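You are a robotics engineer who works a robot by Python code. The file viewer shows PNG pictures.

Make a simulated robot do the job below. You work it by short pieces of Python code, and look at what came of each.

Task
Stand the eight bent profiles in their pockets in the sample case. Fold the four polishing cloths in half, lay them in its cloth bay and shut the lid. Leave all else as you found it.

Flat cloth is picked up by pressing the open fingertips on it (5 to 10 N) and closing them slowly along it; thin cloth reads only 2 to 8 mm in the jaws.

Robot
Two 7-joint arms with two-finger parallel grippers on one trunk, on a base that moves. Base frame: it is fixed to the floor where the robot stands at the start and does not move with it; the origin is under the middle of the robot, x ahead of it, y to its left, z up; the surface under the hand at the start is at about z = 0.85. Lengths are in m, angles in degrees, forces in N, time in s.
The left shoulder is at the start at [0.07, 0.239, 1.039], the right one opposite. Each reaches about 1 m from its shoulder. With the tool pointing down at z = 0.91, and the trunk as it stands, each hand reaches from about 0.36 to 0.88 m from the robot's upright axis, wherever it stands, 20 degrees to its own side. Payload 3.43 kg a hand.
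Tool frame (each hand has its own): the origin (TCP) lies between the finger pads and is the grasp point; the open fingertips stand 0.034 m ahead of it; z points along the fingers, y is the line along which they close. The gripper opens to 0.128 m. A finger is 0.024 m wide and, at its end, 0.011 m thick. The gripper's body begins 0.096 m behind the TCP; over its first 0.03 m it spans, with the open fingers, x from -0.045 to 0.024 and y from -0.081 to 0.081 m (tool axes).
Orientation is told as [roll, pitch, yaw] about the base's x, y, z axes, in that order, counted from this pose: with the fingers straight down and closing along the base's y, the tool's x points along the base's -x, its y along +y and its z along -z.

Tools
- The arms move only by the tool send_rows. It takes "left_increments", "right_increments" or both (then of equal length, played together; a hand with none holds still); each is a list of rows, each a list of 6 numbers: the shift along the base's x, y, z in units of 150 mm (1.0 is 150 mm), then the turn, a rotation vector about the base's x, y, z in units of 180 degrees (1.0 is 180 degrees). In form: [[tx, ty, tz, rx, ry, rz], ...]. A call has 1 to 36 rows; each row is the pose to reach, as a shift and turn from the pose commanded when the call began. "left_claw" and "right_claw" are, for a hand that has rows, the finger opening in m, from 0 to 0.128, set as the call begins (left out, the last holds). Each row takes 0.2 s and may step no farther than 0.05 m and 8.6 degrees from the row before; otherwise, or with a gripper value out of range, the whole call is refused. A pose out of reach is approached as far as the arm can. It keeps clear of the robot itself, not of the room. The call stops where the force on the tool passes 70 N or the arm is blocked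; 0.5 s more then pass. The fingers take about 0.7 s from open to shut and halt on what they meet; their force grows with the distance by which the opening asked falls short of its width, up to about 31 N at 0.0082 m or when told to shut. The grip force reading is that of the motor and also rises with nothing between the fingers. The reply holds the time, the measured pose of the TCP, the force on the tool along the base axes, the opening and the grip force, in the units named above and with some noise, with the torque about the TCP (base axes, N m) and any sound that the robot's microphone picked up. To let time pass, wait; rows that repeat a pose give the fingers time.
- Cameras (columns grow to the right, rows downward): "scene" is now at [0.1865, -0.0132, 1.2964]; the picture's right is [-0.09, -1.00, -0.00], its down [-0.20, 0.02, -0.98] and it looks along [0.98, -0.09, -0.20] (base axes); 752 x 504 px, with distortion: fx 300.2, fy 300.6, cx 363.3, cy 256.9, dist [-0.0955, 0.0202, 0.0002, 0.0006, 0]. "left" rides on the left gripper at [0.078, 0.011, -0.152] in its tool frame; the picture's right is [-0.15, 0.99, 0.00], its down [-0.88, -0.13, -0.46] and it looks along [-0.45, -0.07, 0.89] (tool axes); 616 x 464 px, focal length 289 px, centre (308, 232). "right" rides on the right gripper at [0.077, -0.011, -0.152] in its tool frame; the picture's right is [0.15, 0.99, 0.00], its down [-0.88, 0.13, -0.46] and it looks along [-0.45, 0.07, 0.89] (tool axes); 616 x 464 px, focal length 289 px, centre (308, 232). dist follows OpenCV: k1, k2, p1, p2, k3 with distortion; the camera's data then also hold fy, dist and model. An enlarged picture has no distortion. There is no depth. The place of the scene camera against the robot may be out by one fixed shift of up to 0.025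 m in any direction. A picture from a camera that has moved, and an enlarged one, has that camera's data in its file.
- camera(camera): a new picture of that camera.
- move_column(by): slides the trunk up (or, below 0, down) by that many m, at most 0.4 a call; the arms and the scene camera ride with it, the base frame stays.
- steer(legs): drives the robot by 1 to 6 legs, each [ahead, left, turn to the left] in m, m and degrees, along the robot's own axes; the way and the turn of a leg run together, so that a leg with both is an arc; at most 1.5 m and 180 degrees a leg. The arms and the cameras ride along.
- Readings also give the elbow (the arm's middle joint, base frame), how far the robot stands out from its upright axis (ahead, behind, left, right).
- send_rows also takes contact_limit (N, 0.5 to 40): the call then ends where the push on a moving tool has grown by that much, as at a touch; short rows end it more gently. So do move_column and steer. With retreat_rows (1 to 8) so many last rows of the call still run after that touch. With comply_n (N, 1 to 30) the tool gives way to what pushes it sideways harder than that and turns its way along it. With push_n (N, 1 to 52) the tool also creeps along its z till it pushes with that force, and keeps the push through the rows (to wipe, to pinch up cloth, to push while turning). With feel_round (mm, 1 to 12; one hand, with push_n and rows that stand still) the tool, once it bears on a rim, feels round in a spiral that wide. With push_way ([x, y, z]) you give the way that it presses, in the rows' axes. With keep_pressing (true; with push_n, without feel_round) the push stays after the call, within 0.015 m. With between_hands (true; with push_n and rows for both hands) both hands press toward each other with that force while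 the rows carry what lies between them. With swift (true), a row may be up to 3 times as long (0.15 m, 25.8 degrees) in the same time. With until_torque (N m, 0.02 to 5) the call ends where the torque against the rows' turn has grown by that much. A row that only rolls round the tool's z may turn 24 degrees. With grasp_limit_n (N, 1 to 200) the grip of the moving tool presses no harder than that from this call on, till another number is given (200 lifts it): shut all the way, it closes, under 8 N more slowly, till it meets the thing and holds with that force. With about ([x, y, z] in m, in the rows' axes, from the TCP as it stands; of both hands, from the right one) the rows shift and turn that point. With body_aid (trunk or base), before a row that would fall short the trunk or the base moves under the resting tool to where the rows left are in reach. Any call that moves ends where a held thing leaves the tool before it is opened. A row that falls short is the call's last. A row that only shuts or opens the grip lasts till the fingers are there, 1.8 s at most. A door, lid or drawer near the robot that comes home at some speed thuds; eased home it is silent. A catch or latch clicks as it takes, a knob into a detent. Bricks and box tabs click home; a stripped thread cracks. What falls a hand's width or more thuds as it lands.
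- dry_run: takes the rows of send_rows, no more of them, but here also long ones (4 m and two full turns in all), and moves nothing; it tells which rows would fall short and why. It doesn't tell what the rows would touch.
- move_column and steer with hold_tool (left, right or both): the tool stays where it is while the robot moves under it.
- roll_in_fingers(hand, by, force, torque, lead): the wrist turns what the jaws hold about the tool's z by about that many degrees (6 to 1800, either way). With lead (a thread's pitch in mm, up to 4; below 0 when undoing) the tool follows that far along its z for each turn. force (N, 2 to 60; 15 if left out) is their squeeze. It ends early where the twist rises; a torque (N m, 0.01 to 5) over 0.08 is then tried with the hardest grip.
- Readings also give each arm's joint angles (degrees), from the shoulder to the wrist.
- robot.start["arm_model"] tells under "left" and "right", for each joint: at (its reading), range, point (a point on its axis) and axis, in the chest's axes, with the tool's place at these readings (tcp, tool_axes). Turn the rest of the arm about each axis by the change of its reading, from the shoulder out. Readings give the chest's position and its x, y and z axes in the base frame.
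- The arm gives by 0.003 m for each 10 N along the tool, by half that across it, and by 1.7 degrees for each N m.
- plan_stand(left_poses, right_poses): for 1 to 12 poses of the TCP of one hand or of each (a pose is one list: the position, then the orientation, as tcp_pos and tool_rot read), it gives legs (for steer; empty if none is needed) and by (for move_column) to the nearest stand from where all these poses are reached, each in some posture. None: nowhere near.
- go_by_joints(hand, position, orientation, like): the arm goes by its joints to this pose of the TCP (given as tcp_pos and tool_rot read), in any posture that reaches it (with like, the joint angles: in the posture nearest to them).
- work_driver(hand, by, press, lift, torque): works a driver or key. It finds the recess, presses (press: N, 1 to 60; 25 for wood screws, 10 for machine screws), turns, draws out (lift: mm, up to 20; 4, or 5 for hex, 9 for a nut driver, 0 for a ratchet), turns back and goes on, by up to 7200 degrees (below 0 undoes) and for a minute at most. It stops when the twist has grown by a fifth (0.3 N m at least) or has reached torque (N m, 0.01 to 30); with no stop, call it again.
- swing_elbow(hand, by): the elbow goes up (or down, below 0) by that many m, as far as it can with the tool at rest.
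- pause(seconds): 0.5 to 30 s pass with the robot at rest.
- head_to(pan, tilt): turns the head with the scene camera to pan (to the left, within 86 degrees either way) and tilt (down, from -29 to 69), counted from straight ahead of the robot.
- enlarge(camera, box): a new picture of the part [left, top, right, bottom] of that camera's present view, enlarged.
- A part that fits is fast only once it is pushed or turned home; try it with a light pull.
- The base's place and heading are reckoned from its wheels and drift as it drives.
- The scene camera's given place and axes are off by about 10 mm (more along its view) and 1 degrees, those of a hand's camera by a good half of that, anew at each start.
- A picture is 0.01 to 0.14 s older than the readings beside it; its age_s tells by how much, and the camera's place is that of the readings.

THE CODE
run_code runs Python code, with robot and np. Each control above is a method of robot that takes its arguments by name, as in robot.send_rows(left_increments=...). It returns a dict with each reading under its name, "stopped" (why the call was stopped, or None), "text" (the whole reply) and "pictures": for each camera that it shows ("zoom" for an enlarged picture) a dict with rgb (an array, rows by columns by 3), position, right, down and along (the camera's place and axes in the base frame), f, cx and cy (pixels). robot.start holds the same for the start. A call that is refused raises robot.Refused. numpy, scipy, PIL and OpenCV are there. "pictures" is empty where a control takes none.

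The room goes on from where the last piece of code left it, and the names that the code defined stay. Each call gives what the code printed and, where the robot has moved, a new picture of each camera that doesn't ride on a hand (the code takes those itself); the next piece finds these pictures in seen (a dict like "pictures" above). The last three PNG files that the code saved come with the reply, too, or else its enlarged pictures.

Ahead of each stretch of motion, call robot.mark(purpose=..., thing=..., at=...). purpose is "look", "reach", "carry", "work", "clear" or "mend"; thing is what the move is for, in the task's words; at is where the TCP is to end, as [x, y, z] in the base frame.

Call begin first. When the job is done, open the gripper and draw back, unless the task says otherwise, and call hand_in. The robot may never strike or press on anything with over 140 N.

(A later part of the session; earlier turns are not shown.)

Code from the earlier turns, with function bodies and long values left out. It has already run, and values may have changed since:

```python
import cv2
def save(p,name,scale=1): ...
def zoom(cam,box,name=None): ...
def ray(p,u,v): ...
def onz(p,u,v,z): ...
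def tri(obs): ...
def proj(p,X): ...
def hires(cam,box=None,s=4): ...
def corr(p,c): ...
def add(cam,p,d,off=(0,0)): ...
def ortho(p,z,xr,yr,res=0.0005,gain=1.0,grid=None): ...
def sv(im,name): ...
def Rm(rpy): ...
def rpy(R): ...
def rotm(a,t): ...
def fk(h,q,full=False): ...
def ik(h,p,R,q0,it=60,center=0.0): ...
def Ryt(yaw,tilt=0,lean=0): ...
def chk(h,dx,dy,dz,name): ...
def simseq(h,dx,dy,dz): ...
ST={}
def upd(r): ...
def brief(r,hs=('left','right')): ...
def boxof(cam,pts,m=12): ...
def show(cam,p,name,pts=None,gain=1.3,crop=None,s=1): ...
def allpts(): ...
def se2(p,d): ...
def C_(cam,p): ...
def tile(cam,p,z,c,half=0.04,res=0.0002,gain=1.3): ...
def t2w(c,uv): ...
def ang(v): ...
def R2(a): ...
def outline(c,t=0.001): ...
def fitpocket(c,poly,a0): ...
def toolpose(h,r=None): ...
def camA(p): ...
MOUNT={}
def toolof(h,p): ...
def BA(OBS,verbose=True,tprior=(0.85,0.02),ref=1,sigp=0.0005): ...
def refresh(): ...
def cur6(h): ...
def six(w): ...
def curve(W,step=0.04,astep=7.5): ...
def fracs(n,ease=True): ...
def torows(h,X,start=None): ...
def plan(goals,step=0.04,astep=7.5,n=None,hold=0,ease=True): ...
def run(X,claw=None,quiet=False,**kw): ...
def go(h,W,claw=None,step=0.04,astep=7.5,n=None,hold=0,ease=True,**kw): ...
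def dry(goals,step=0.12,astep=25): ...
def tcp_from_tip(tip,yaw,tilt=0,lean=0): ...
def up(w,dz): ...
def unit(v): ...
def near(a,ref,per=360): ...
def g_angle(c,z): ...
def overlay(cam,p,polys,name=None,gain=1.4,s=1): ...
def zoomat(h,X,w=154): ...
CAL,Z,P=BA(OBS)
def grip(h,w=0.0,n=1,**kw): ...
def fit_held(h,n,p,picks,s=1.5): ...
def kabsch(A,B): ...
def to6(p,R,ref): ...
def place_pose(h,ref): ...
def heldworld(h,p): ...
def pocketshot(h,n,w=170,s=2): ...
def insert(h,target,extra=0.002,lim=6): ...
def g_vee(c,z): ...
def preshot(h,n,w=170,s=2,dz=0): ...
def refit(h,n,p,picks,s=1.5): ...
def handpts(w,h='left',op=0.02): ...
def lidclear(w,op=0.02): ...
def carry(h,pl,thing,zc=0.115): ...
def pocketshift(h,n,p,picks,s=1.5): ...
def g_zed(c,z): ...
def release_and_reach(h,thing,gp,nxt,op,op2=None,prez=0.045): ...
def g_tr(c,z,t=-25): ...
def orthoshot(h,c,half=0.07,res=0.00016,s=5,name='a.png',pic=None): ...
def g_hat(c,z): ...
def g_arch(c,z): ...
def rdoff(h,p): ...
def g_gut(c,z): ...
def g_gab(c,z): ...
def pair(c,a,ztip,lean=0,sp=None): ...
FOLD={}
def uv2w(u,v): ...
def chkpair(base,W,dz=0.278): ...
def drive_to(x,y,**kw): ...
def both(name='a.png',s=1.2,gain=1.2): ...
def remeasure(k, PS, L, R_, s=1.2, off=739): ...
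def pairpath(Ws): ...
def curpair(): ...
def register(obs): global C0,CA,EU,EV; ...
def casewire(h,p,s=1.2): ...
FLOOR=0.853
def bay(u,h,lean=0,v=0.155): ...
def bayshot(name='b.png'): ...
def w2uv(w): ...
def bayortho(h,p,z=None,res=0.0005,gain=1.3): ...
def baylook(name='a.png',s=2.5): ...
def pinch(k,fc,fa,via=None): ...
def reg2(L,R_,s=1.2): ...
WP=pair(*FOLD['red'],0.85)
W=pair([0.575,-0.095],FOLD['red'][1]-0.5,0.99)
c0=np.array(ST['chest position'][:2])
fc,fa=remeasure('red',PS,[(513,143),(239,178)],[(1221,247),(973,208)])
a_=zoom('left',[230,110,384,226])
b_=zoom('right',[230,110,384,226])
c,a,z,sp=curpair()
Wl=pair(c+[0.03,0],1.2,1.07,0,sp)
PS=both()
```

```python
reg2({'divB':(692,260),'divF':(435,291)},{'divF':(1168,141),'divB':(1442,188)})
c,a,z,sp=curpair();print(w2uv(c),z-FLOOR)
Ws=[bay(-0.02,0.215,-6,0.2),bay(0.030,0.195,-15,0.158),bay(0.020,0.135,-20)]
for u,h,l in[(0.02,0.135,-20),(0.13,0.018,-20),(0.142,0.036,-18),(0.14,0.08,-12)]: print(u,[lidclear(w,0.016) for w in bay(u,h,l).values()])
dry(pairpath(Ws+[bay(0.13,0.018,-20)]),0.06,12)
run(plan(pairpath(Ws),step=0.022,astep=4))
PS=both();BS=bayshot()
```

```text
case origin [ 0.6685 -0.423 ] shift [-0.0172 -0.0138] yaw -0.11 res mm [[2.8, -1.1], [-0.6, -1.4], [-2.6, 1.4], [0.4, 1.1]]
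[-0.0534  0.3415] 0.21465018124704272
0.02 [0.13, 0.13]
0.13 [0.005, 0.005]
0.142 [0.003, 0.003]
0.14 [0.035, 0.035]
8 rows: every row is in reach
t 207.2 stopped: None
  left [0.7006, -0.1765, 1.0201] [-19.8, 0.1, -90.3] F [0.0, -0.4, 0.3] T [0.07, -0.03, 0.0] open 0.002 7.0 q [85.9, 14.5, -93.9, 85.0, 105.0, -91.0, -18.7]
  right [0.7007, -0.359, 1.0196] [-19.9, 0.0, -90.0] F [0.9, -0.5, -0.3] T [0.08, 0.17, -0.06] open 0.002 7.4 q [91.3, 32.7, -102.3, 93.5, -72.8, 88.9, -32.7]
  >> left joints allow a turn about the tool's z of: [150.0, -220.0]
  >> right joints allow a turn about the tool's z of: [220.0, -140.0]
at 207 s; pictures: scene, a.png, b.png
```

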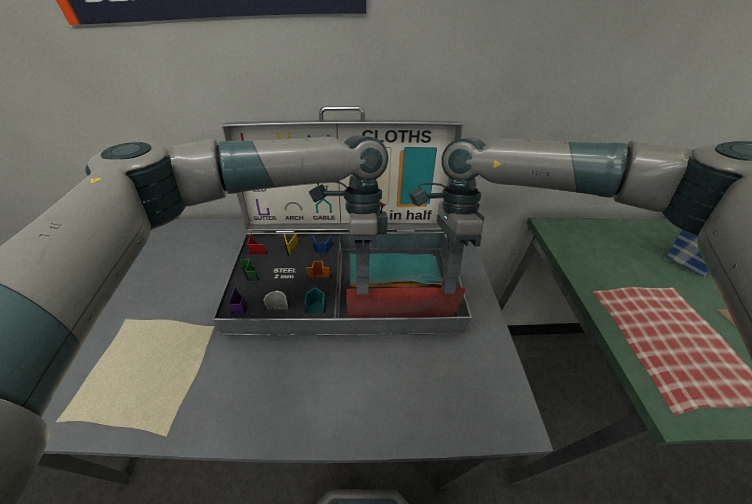

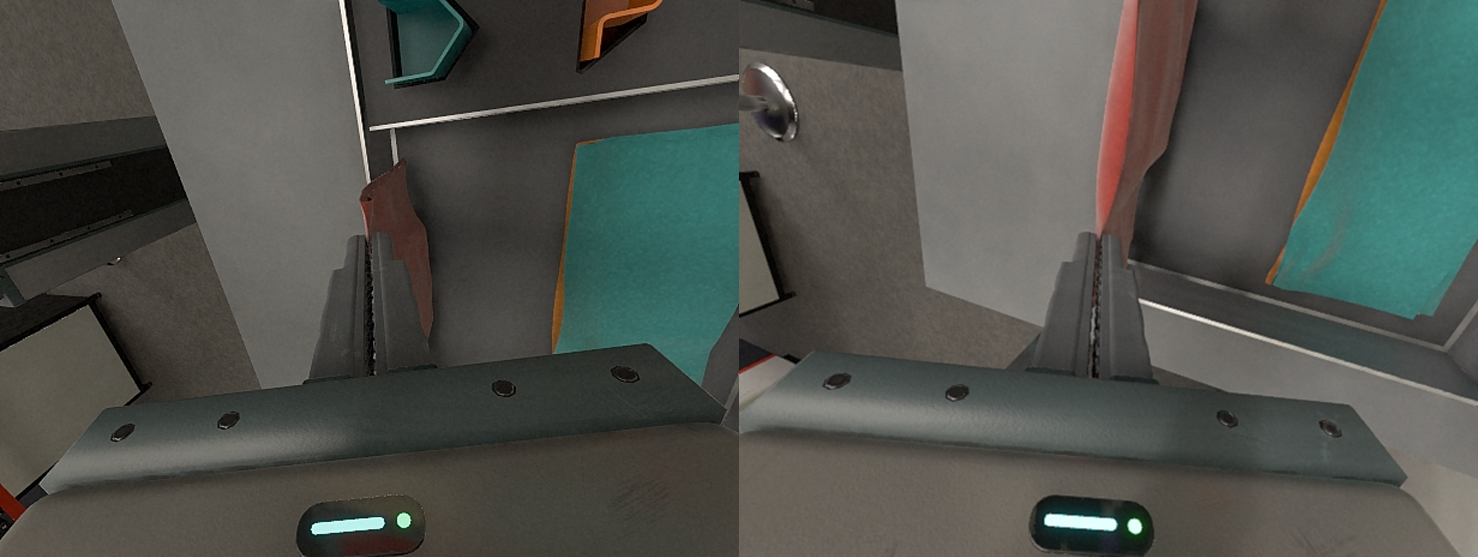

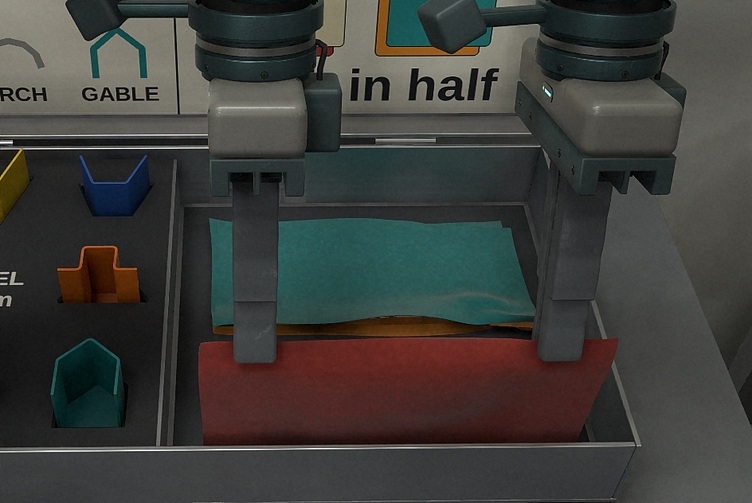

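```python
print([lidclear(w,0.016) for w in bay(0.13,0.018,-16).values()])
run(plan(pairpath([bay(0.028,0.117,-20),bay(0.051,0.098,-20),bay(0.086,0.063,-18),bay(0.130,0.017,-16)]),step=0.015))
PS=both();BS=bayshot()
```

```text
[0.025, 0.025]
t 210.7 stopped: None
  left [0.8082, -0.1767, 0.9027] [-16.2, -0.3, -89.9] F [-0.1, -0.4, 0.5] T [0.05, -0.03, -0.01] open 0.002 6.6 q [77.7, 4.4, -96.9, 52.4, 97.4, -86.4, -40.9]
  right [0.8077, -0.3598, 0.9032] [-16.0, 0.2, -90.1] F [0.9, 0.0, -0.6] T [-0.03, 0.2, -0.02] open 0.002 7.5 q [81.1, 21.4, -103.3, 63.5, -79.6, 83.5, -50.6]
  >> left joints allow a turn about the tool's z of: [130.0, -220.0]
  >> right joints allow a turn about the tool's z of: [230.0, -120.0]
at 211 s; pictures: scene, a.png, b.png
```

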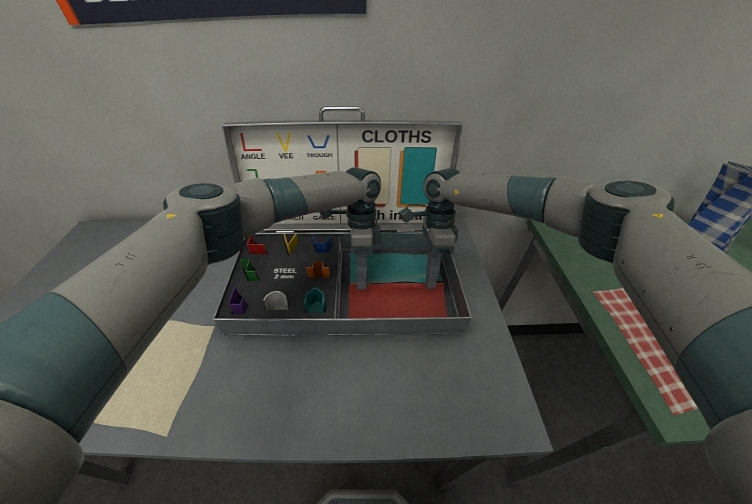

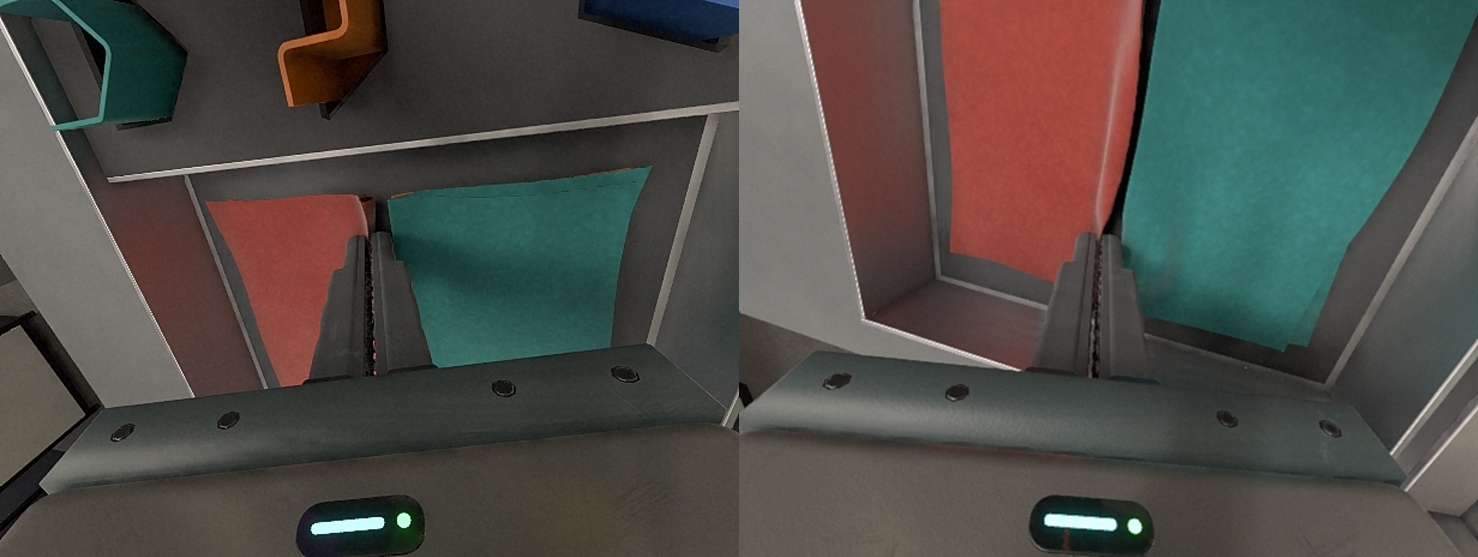

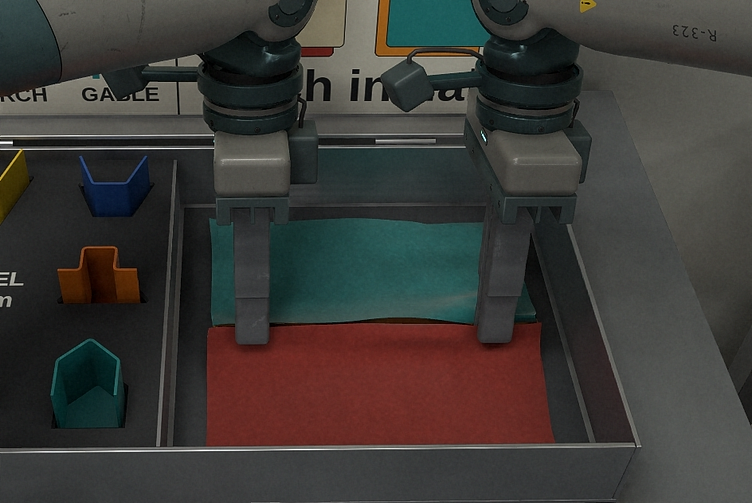

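```python
robot.mark(purpose='clear',thing='red polishing cloth',at=list(map(float,bay(0.09,0.135,0,0.18)['left'][:3])))
run(plan(pairpath([bay(0.134,0.021,-16)]),n=1,hold=1),{'left':0.016,'right':0.016},quiet=True,grasp_limit_n=200)
run(plan(pairpath([bay(0.148,0.031,-12),bay(0.14,0.08,-5),bay(0.09,0.135,0,0.18)]),step=0.025,astep=5))
BL_=baylook();BS=bayshot()
```

```text
t 214.3 stopped: None
  left [0.7585, -0.1518, 1.0222] [0.0, 0.1, -90.2] F [0.1, -0.4, -0.3] T [0.09, 0.01, -0.01] open 0.016 0.1 q [90.7, 18.5, -98.4, 92.6, 90.0, -81.9, -14.6]
  right [0.7585, -0.3347, 1.022] [0.0, 0.0, -90.1] F [0.6, -0.2, -0.1] T [0.07, 0.09, 0.0] open 0.016 0.0 q [94.1, 31.7, -103.4, 98.3, -88.4, 78.2, -25.3]
  >> left joints allow a turn about the tool's z of: [150.0, -180.0]
  >> right joints allow a turn about the tool's z of: [200.0, -140.0]
at 214 s; pictures: scene, a.png, b.png
```

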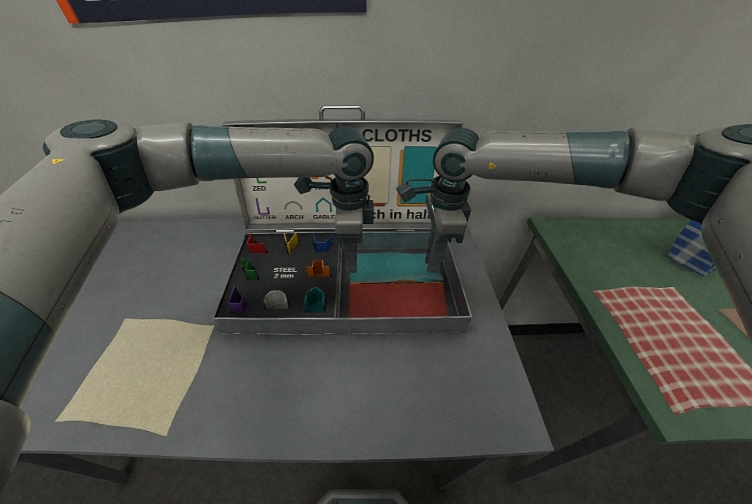

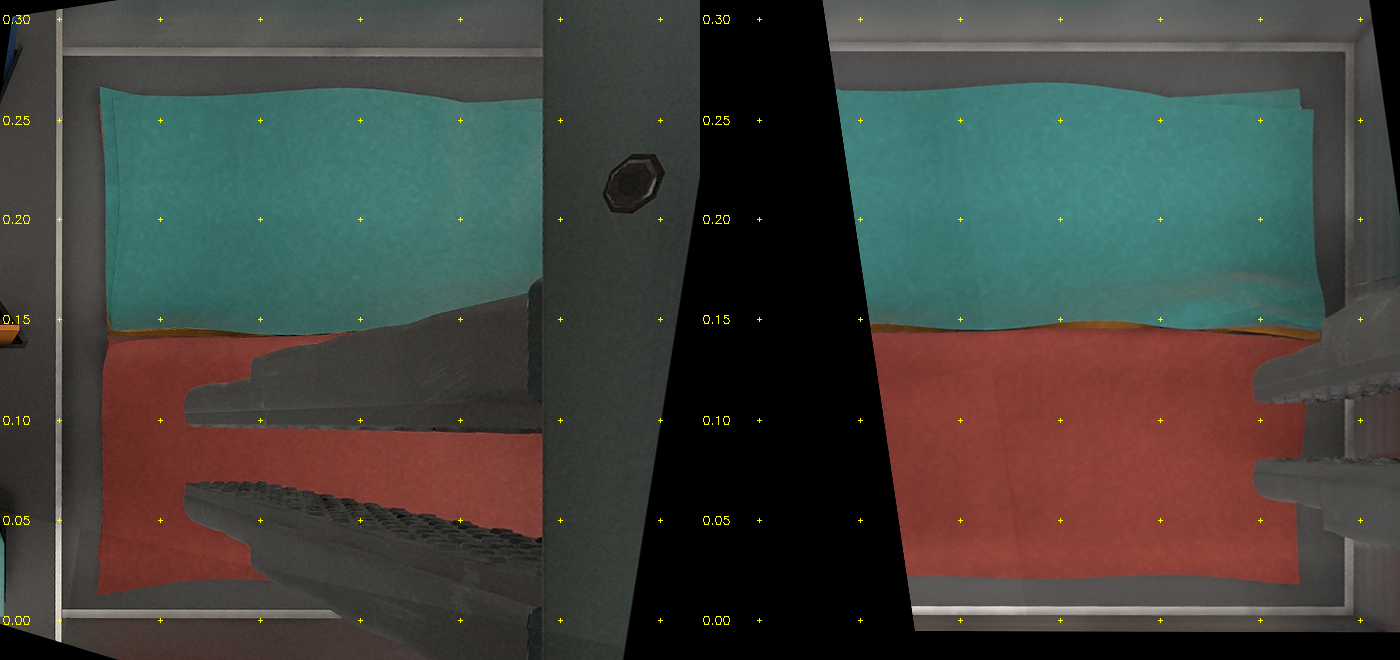

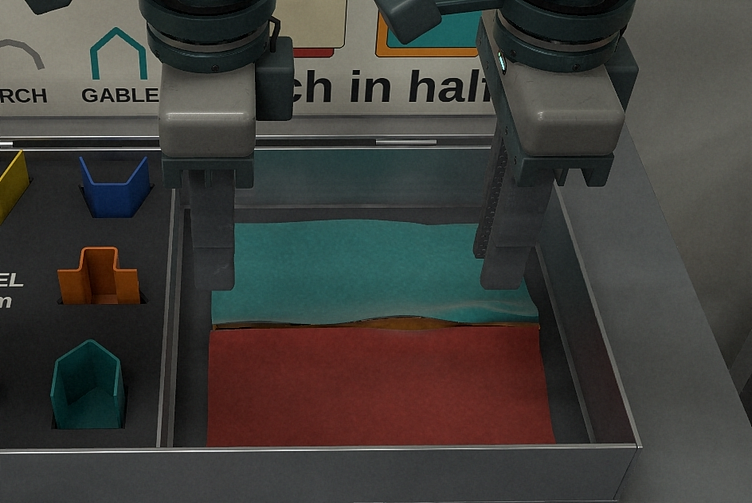

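```python
a_=zoomat('left',np.r_[uv2w(0.05,0.27),FLOOR],120);b_=zoomat('right',np.r_[uv2w(0.03,0.05),FLOOR],120)
sv(np.hstack([overlay('left',a_,[],gain=1.8),overlay('right',b_,[],gain=1.5)]),'a.png')
```

```text
at 214 s; pictures: a.png
```

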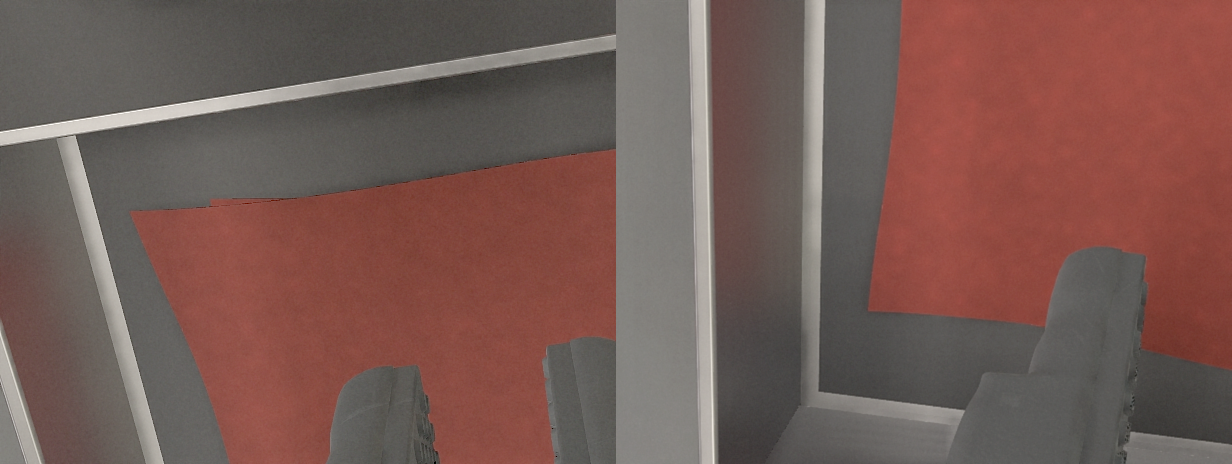

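```python
def camfrom(h,pos,rot):
    t,Rc=MOUNT[h];R=Rm(rot);A=R@Rc
    return dict(position=np.array(pos)+R@t,right=A[:,0],down=A[:,1],along=A[:,2],f=289.4,cx=308.,cy=232.)
for nm,h,pos,rot,pts in[('red','left',[0.5658,0.7208,0.885],[0.4,-0.1,-88.4],[(162,217),(567,166)]),('red','right',[0.5694,0.5382,0.8851],[0.1,-0.1,-88.2],[(906-739,270),(1257-739,320)]),
  ('teal','left',[0.8669,0.4203,0.8849],[0.3,0.1,-85.4],[(164,218),(569,172)]),('teal','right',[0.8811,0.2378,0.8853],[-0.1,-0.1,-85.3],[(908-739,271),(1245-739,323)])]:
    q=C_(h,camfrom(h,pos,rot));R=Rm(rot)
    print(nm,h,[(R.T@(onz(q,u/1.2,v/1.2,0.85)-pos))[:2].round(4) for u,v in pts])
def avgzoom(h,X,w,n=6):
    zs=[zoomat(h,X,w) for i in range(n)];p=dict(zs[0]);p['rgb']=np.mean([z['rgb'] for z in zs],0);return p
def stretch(p):
    g=p['rgb'].astype(float);m=(g[...,0]>1.4*g[...,1]);v=cv2.GaussianBlur(g[...,0],(0,0),2.0);lo,hi=np.percentile(v[m],[2,98])
    return np.clip((v-lo)/(hi-lo)*255,0,255).astype(np.uint8)
a_=zoomat('left',np.r_[uv2w(0.032,0.272),FLOOR],60);b_=zoomat('left',np.r_[uv2w(0.04,0.22),FLOOR],200);c_=zoomat('right',np.r_[uv2w(0.05,0.11),FLOOR],220)
sv(np.hstack([overlay('left',a_,[],gain=1.8),np.dstack([stretch(b_)]*3),np.dstack([stretch(c_)]*3)]),'a.png')
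```

```text
red left [array([ 0.0387, -0.1122]), array([0.0326, 0.1104])]
red right [array([-0.028 , -0.1139]), array([-0.0337,  0.1111])]
teal left [array([ 0.038 , -0.1115]), array([0.0293, 0.1117])]
teal right [array([-0.0289, -0.1132]), array([-0.037 ,  0.1038])]
at 214 s; pictures: a.png
```

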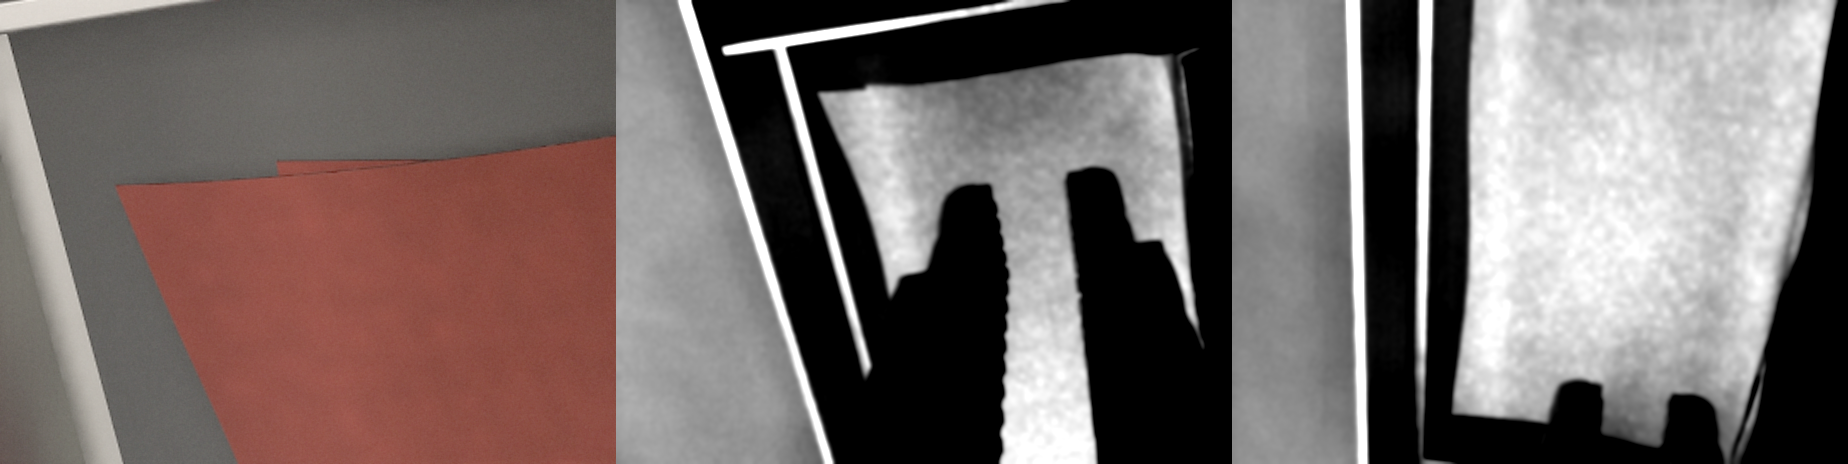

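```python
q=C_('left',a_);print('top corner',w2uv(onz(q,118,185,FLOOR+0.002)),'lower corner',w2uv(onz(q,277,161,FLOOR+0.002)))
d_=zoomat('left',np.r_[uv2w(0.138,0.272),FLOOR],60);e_=zoomat('right',np.r_[uv2w(0.135,0.06),FLOOR],100)
f_=zoomat('left',np.r_[uv2w(0.038,0.279),FLOOR],30)
sv(np.hstack([overlay('left',d_,[],gain=1.8),overlay('right',e_,[],gain=1.5),overlay('left',f_,[],gain=1.8)]),'a.png')
for u in(0.13,0.135,0.14,0.145): print(u,proj(C_('left',d_),np.r_[uv2w(u,0.277),FLOOR+0.003]))
```

```text
top corner [0.0127 0.2816] lower corner [0.0304 0.2815]
0.13 [240.0702 207.5475]
0.135 [286.6689 200.3709]
0.14 [333.3579 193.1805]
0.145 [380.1375 185.9762]
at 214 s; pictures: a.png
```

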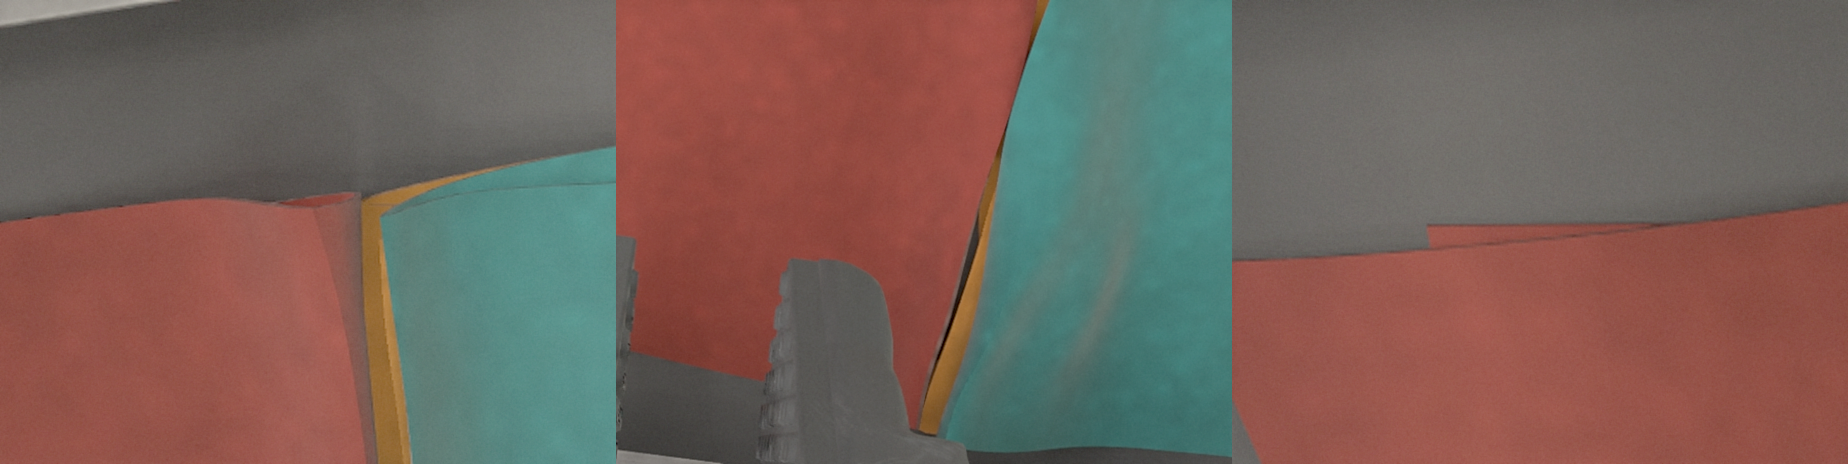

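```python
WP=pair(*FOLD['cream'],0.85)
robot.mark(purpose='reach',thing='cream polishing cloth',at=list(map(float,WP['left'][:3])))
W=pair([0.578,-0.09],FOLD['cream'][1]-1.5,0.99)
run(plan(pairpath([W]),step=0.035,astep=6),{'left':0.037,'right':0.037})
c0=np.array(ST['chest position'][:2])
drive_to(c0[0]-0.002,c0[1]+0.41)
PS=both()
```

```text
t 217.4 stopped: None
  left [0.5843, 0.0019, 1.024] [0.0, -0.3, -93.5] F [-0.2, -0.3, 0.1] T [0.07, -0.05, -0.01] open 0.037 0.1 q [91.5, 44.2, -101.4, 133.7, 83.4, -81.5, -2.1]
  right [0.5718, -0.1813, 1.0239] [0.0, 0.3, -93.6] F [0.2, 0.0, 0.3] T [0.01, 0.02, -0.01] open 0.037 0.0 q [94.1, 16.0, -103.0, 123.2, -93.6, 77.7, 19.2]
  >> left joints allow a turn about the tool's z of: [170.0, -170.0]
  >> right joints allow a turn about the tool's z of: [150.0, -190.0]
t 220.2 stopped: None
  left [0.5838, 0.408, 1.0245] [0.0, -0.2, -93.8] F [-0.3, 0.2, -0.2] T [-0.06, -0.05, -0.01] open 0.037 0.1 q [91.5, 44.0, -101.4, 133.8, 83.4, -81.6, -1.9]
  right [0.5712, 0.2249, 1.024] [0.0, 0.4, -93.9] F [-0.4, 0.3, -0.1] T [-0.08, -0.07, 0.01] open 0.037 0.0 q [94.1, 16.2, -103.0, 123.2, -93.6, 77.7, 19.1]
[0.14, 0.2424, -1.8] [0.1465, 0.2407, 1.3114] [[0.9995, -0.0312, -0.0043], [0.0312, 0.9995, 0.0006], [0.0043, -0.0008, 1.0]]
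at 220 s; pictures: scene, a.png
```

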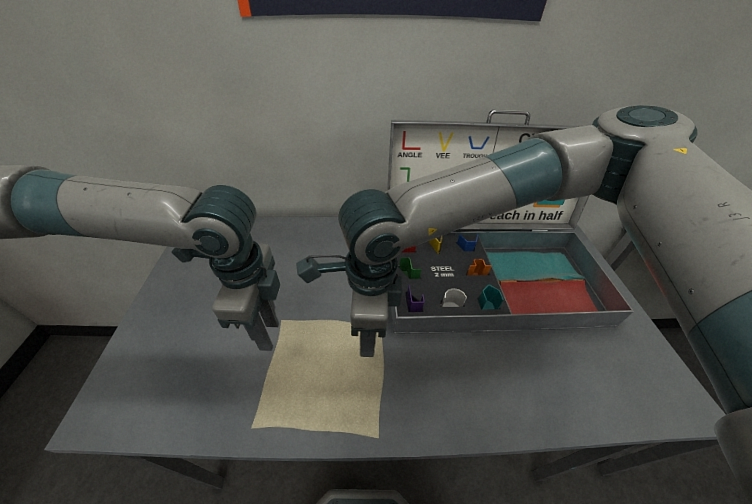

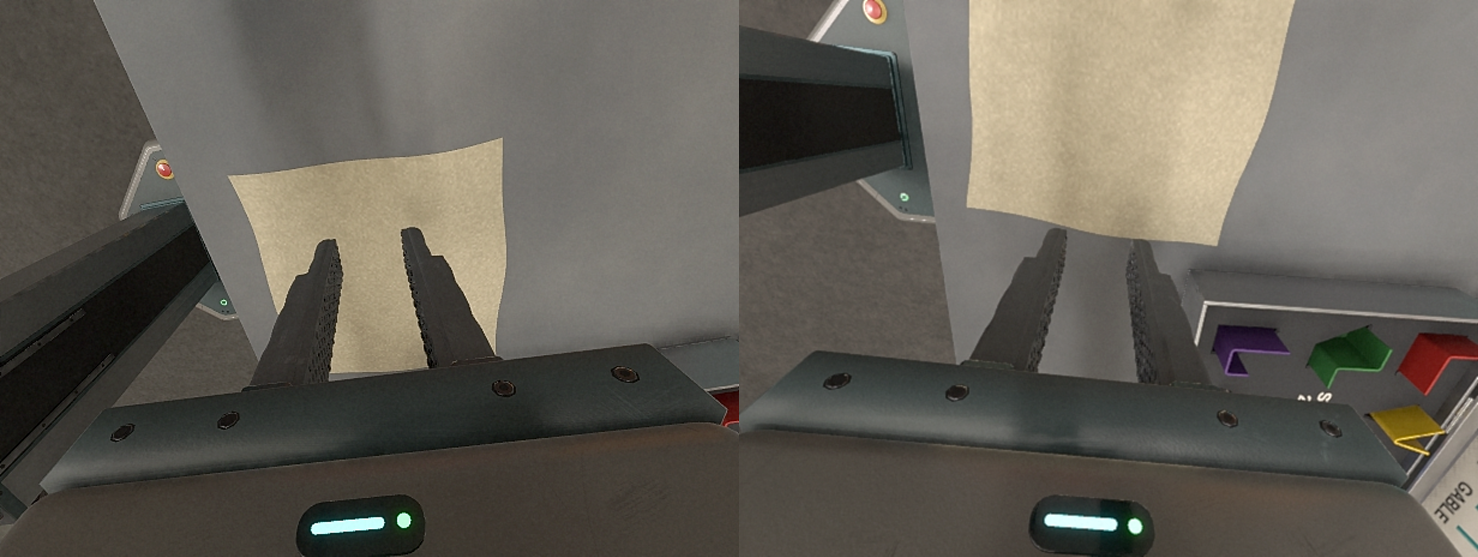

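```python
fc,fa=remeasure('cream',PS,[(503,137),(228,176)],[(1216,245),(966,207)]);print(fc,fa)
pinch('cream',fc+[-0.0005,0],fa)
PS=both()
a_=zoom('left',[230,110,384,226]);b_=zoom('right',[230,110,384,226])
sv(np.hstack([overlay('left',a_,[]),overlay('right',b_,[])]),'b.png')
```

```text
change mm [[14.1, -18.0], [5.4, -17.9], [7.6, -8.1], [15.2, -9.9]]
[0.5768 0.3189] -3.957197085531348
t 221.7 stopped: None
  left [0.5825, 0.4124, 0.8879] [-0.1, -0.3, -93.8] F [-0.2, -0.3, 0.3] T [0.05, -0.05, 0.01] open 0.037 0.0 q [77.7, 42.3, -108.8, 126.6, 65.6, -74.3, -2.7]
  right [0.5697, 0.2285, 0.8877] [-0.1, 0.1, -93.9] F [0.3, 0.0, 0.1] T [0.0, 0.05, 0.0] open 0.037 0.0 q [81.8, 14.0, -112.4, 116.2, -108.8, 72.1, 18.8]
  >> left joints allow a turn about the tool's z of: [180.0, -200.0]
  >> right joints allow a turn about the tool's z of: [170.0, -200.0]
t 222.7 stopped: None
  left [0.5825, 0.4127, 0.885] [0.0, -0.1, -93.8] F [0.0, 1.3, 9.6] T [0.13, -0.05, 0.0] open 0.037 0.1 q [77.3, 42.2, -108.9, 126.1, 65.3, -74.1, -2.9]
  right [0.5697, 0.229, 0.8851] [0.1, 0.1, -93.9] F [-0.4, -0.3, 9.8] T [-0.1, -0.01, 0.02] open 0.037 0.0 q [81.4, 13.9, -112.5, 115.8, -109.2, 72.0, 18.7]
  >> left joints allow a turn about the tool's z of: [180.0, -200.0]
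  >> right joints allow a turn about the tool's z of: [180.0, -200.0]
t 226.7 stopped: None
  left [0.5816, 0.4123, 0.885] [-0.1, -0.2, -93.9] F [-2.8, -0.9, 8.1] T [0.11, -0.1, 0.02] open 0.002 7.2 q [77.2, 42.2, -108.7, 126.2, 65.4, -74.2, -3.0]
  right [0.5693, 0.2294, 0.8851] [0.2, 0.0, -93.8] F [-0.1, 0.0, 6.7] T [0.01, 0.02, 0.05] open 0.002 6.7 q [81.4, 13.8, -112.5, 115.9, -109.3, 72.2, 18.9]
  >> left joints allow a turn about the tool's z of: [180.0, -200.0]
  >> right joints allow a turn about the tool's z of: [180.0, -200.0]
at 227 s; pictures: scene, a.png, b.png
```

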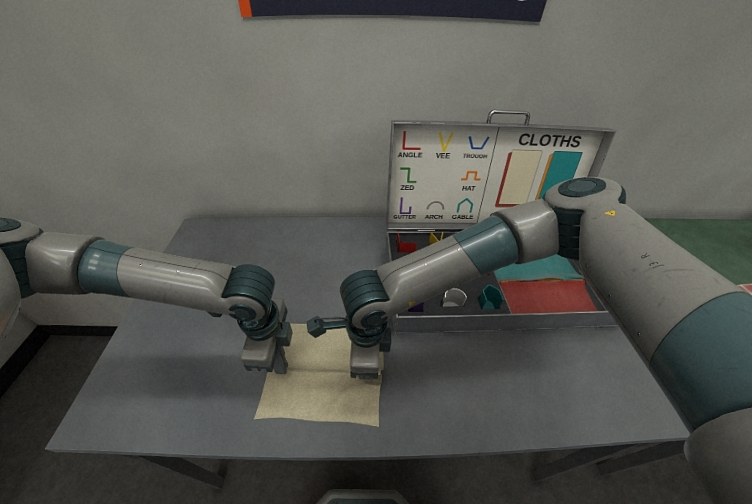

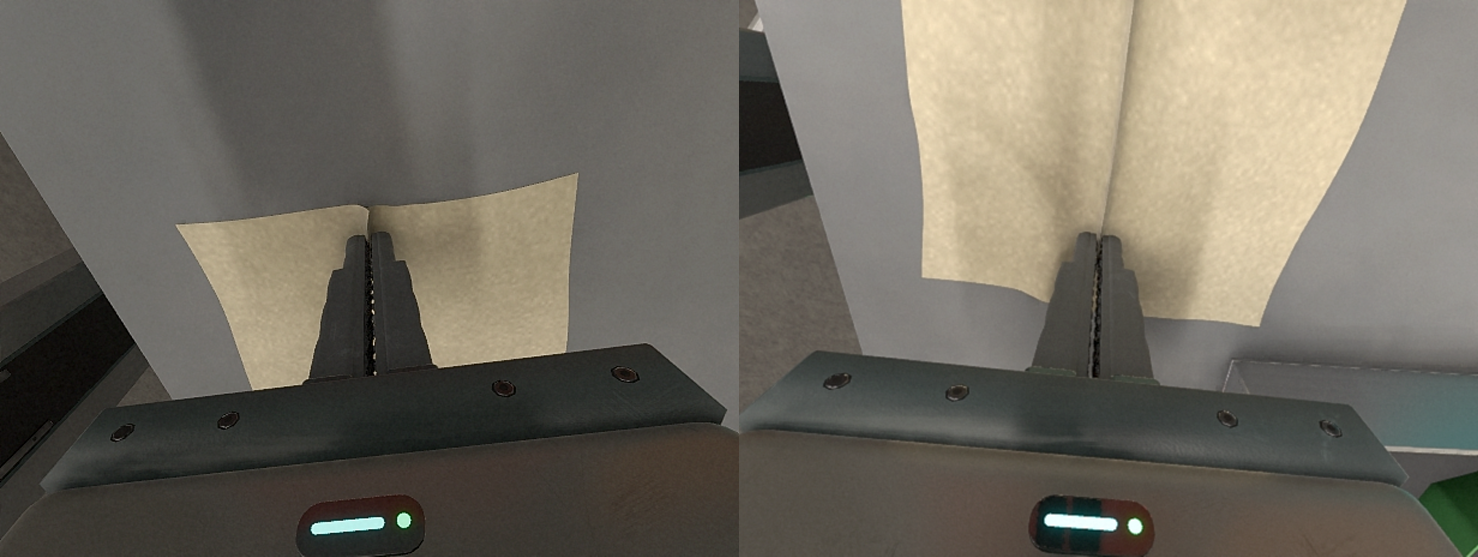

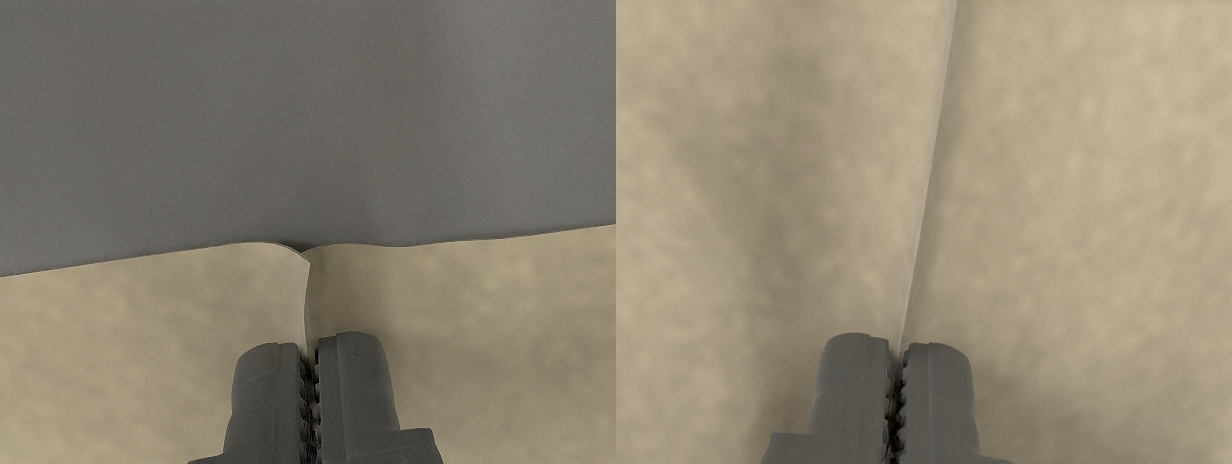

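```python
c,a,z,sp=curpair();print(c,a,z,sp)
Wl=pair(c+[0.02,0],-0.5,1.07,0,sp)
robot.mark(purpose='work',thing='cream polishing cloth',at=list(map(float,Wl['left'][:3])))
run(plan(pairpath([pair(c,a,z+0.12,0,sp),Wl]),step=0.024))
assert min(ST['left_opening'],ST['right_opening'])>0.001 and not ST['stopped']
robot.mark(purpose='carry',thing='cream polishing cloth',at=[0.81,-0.18,0.9])
drive_to(0.142,-0.18)
PS=both();zoom('scene',[190,230,480,424],'b.png');
```

```text
[0.5755 0.3208] -3.7916278447300584 0.8510502330319515 0.09159725426482043
t 229.5 stopped: None
  left [0.5968, 0.4129, 1.1013] [0.2, 0.0, -90.5] F [-0.3, -1.4, -0.8] T [0.0, -0.08, -0.02] open 0.002 7.1 q [98.7, 44.8, -95.5, 132.2, 94.5, -86.3, -1.8]
  right [0.5949, 0.2289, 1.1008] [-0.3, 0.0, -90.8] F [0.3, 1.3, -0.2] T [0.02, 0.08, -0.02] open 0.002 6.5 q [99.9, 17.0, -96.6, 119.3, -83.4, 82.2, 10.3]
  >> left joints allow a turn about the tool's z of: [170.0, -170.0]
  >> right joints allow a turn about the tool's z of: [160.0, -180.0]
t 232.6 stopped: None
  left [0.5925, -0.016, 1.1017] [0.3, 0.0, -91.2] F [-0.3, -0.6, -0.1] T [-0.06, -0.06, 0.0] open 0.002 6.7 q [98.7, 44.7, -95.5, 132.2, 94.5, -86.3, -1.7]
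  right [0.589, -0.1996, 1.101] [-0.2, 0.0, -91.5] F [0.0, 0.8, -0.1] T [0.02, -0.01, 0.01] open 0.002 6.5 q [99.9, 17.0, -96.6, 119.3, -83.4, 82.2, 10.3]
[0.1358, -0.181, -2.4] [0.1402, -0.1807, 1.3119] [[0.9991, -0.0427, -0.004], [0.0427, 0.9991, -0.0002], [0.0041, 0.0001, 1.0]]
at 233 s; pictures: scene, a.png, b.png
```

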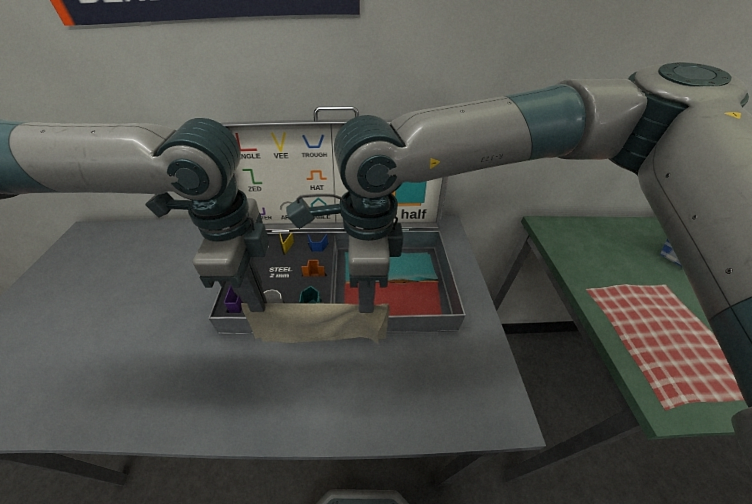

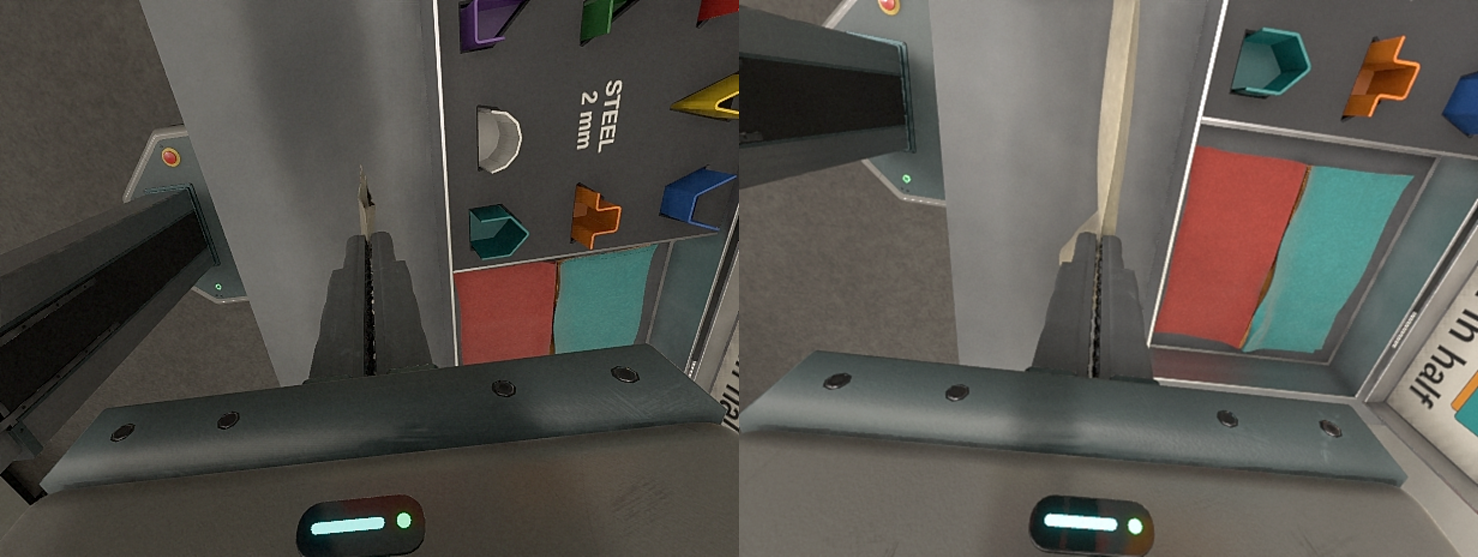

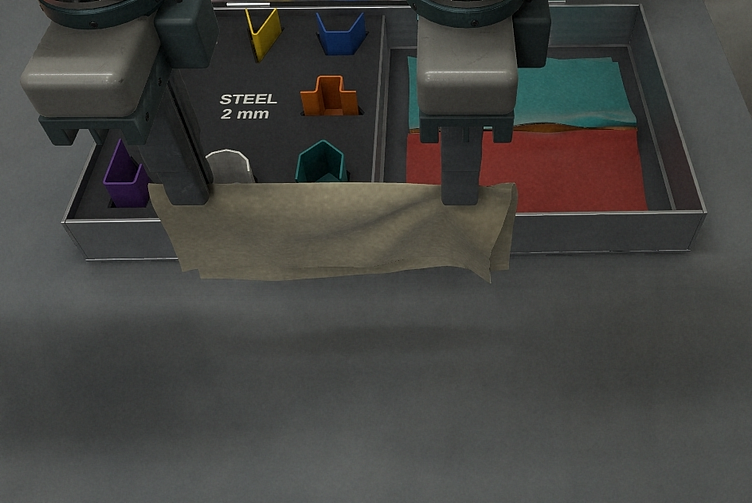

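```python
reg2({'divB':(721,232),'divF':(454,271)},{'divF':(1202,120),'BR':(1364,403)})
c,a,z,sp=curpair();print(w2uv(c),z-FLOOR)
Ws=[bay(-0.02,0.222,-6,0.19),bay(0.034,0.205,-15,0.158),bay(0.021,0.142,-20)]
run(plan(pairpath(Ws),step=0.022,astep=4))
PS=both();BS=bayshot()
```

```text
case origin [ 0.6731 -0.4337] shift [-0.0126 -0.0244] yaw 0.19 res mm [[3.9, -0.1], [2.7, -5.2], [0.1, -1.7], [-6.6, 7.0]]
[-0.0812  0.3262] 0.2143503366016113
t 238.1 stopped: None
  left [0.7052, -0.1867, 1.0265] [-19.9, 0.2, -89.9] F [0.2, -1.3, 0.4] T [0.02, 0.01, 0.0] open 0.002 7.4 q [87.6, 15.3, -95.6, 83.6, 106.8, -90.3, -20.0]
  right [0.7054, -0.371, 1.027] [-19.8, -0.1, -90.0] F [0.9, 1.0, -0.6] T [0.03, 0.19, -0.03] open 0.002 6.6 q [90.8, 30.6, -100.5, 90.2, -73.1, 90.9, -34.3]
  >> left joints allow a turn about the tool's z of: [150.0, -220.0]
  >> right joints allow a turn about the tool's z of: [220.0, -140.0]
at 238 s; pictures: scene, a.png, b.png
```

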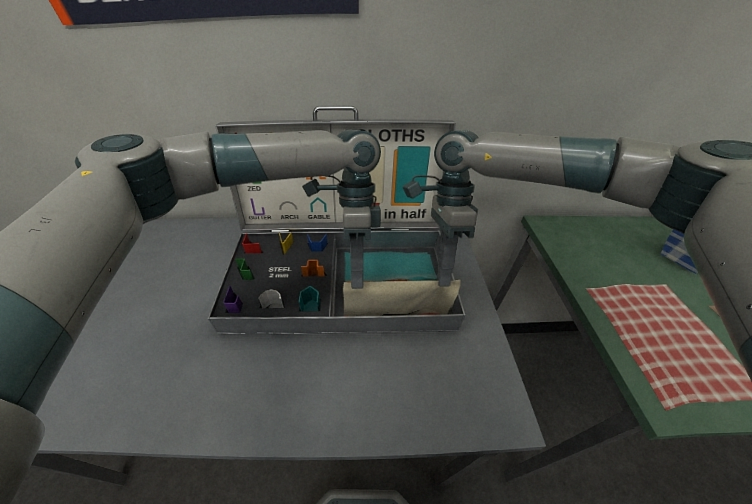

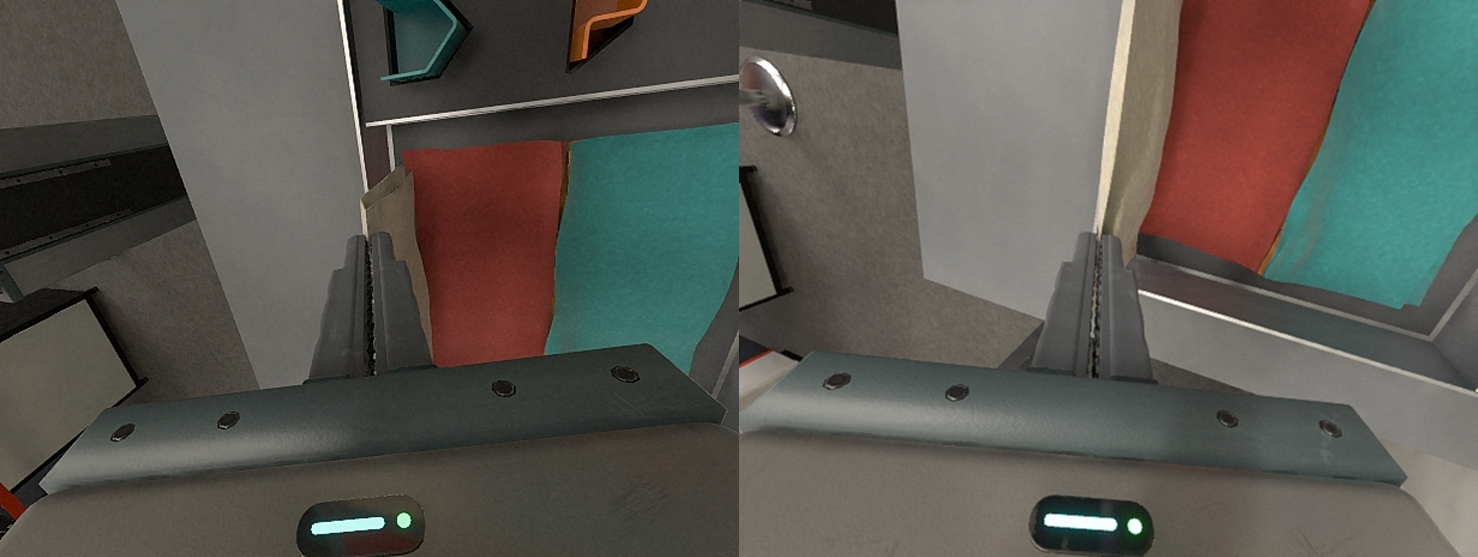

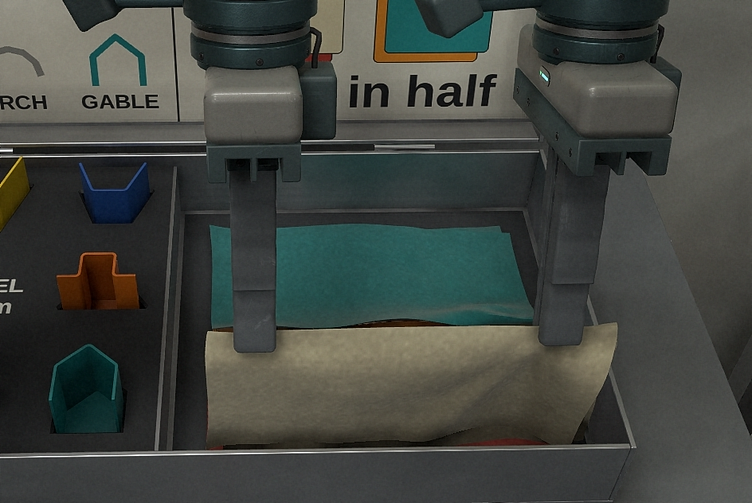

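```python
sv(np.hstack([bayortho(h,PS[h],Z['r'] if h=='right' else Z['f']) for h in('left','right')]),'a.png')
q=C_('left',PS['left']);A=np.array([onz(q,u/1.2,v/1.2,Z['f'])[:2] for u,v in[(366,124),(739,78)]]);print('divider',ang(A[1]-A[0]),[w2uv(x) for x in A])
A=np.array([onz(q,u/1.2,v/1.2,Z['r'])[:2] for u,v in[(341,0),(363,190)]]);print('front rim L',ang(A[0]-A[1])-90,[w2uv(x) for x in A])
q=C_('right',PS['right']);A=np.array([onz(q,(u-739)/1.2,v/1.2,Z['r'])[:2] for u,v in[(1140,293),(1470,389)]]);print('right rim',ang(A[1]-A[0]),[w2uv(x) for x in A])
```

```text
divider -1.0011892840727028 [array([-0.0035,  0.3121]), array([0.2085, 0.3077])]
front rim L -2.402934109024784 [array([-0.0041,  0.385 ]), array([-0.0095,  0.2661])]
right rim 0.3108778532385575 [array([0.0392, 0.0018]), array([0.2786, 0.0023])]
at 238 s; pictures: a.png
```

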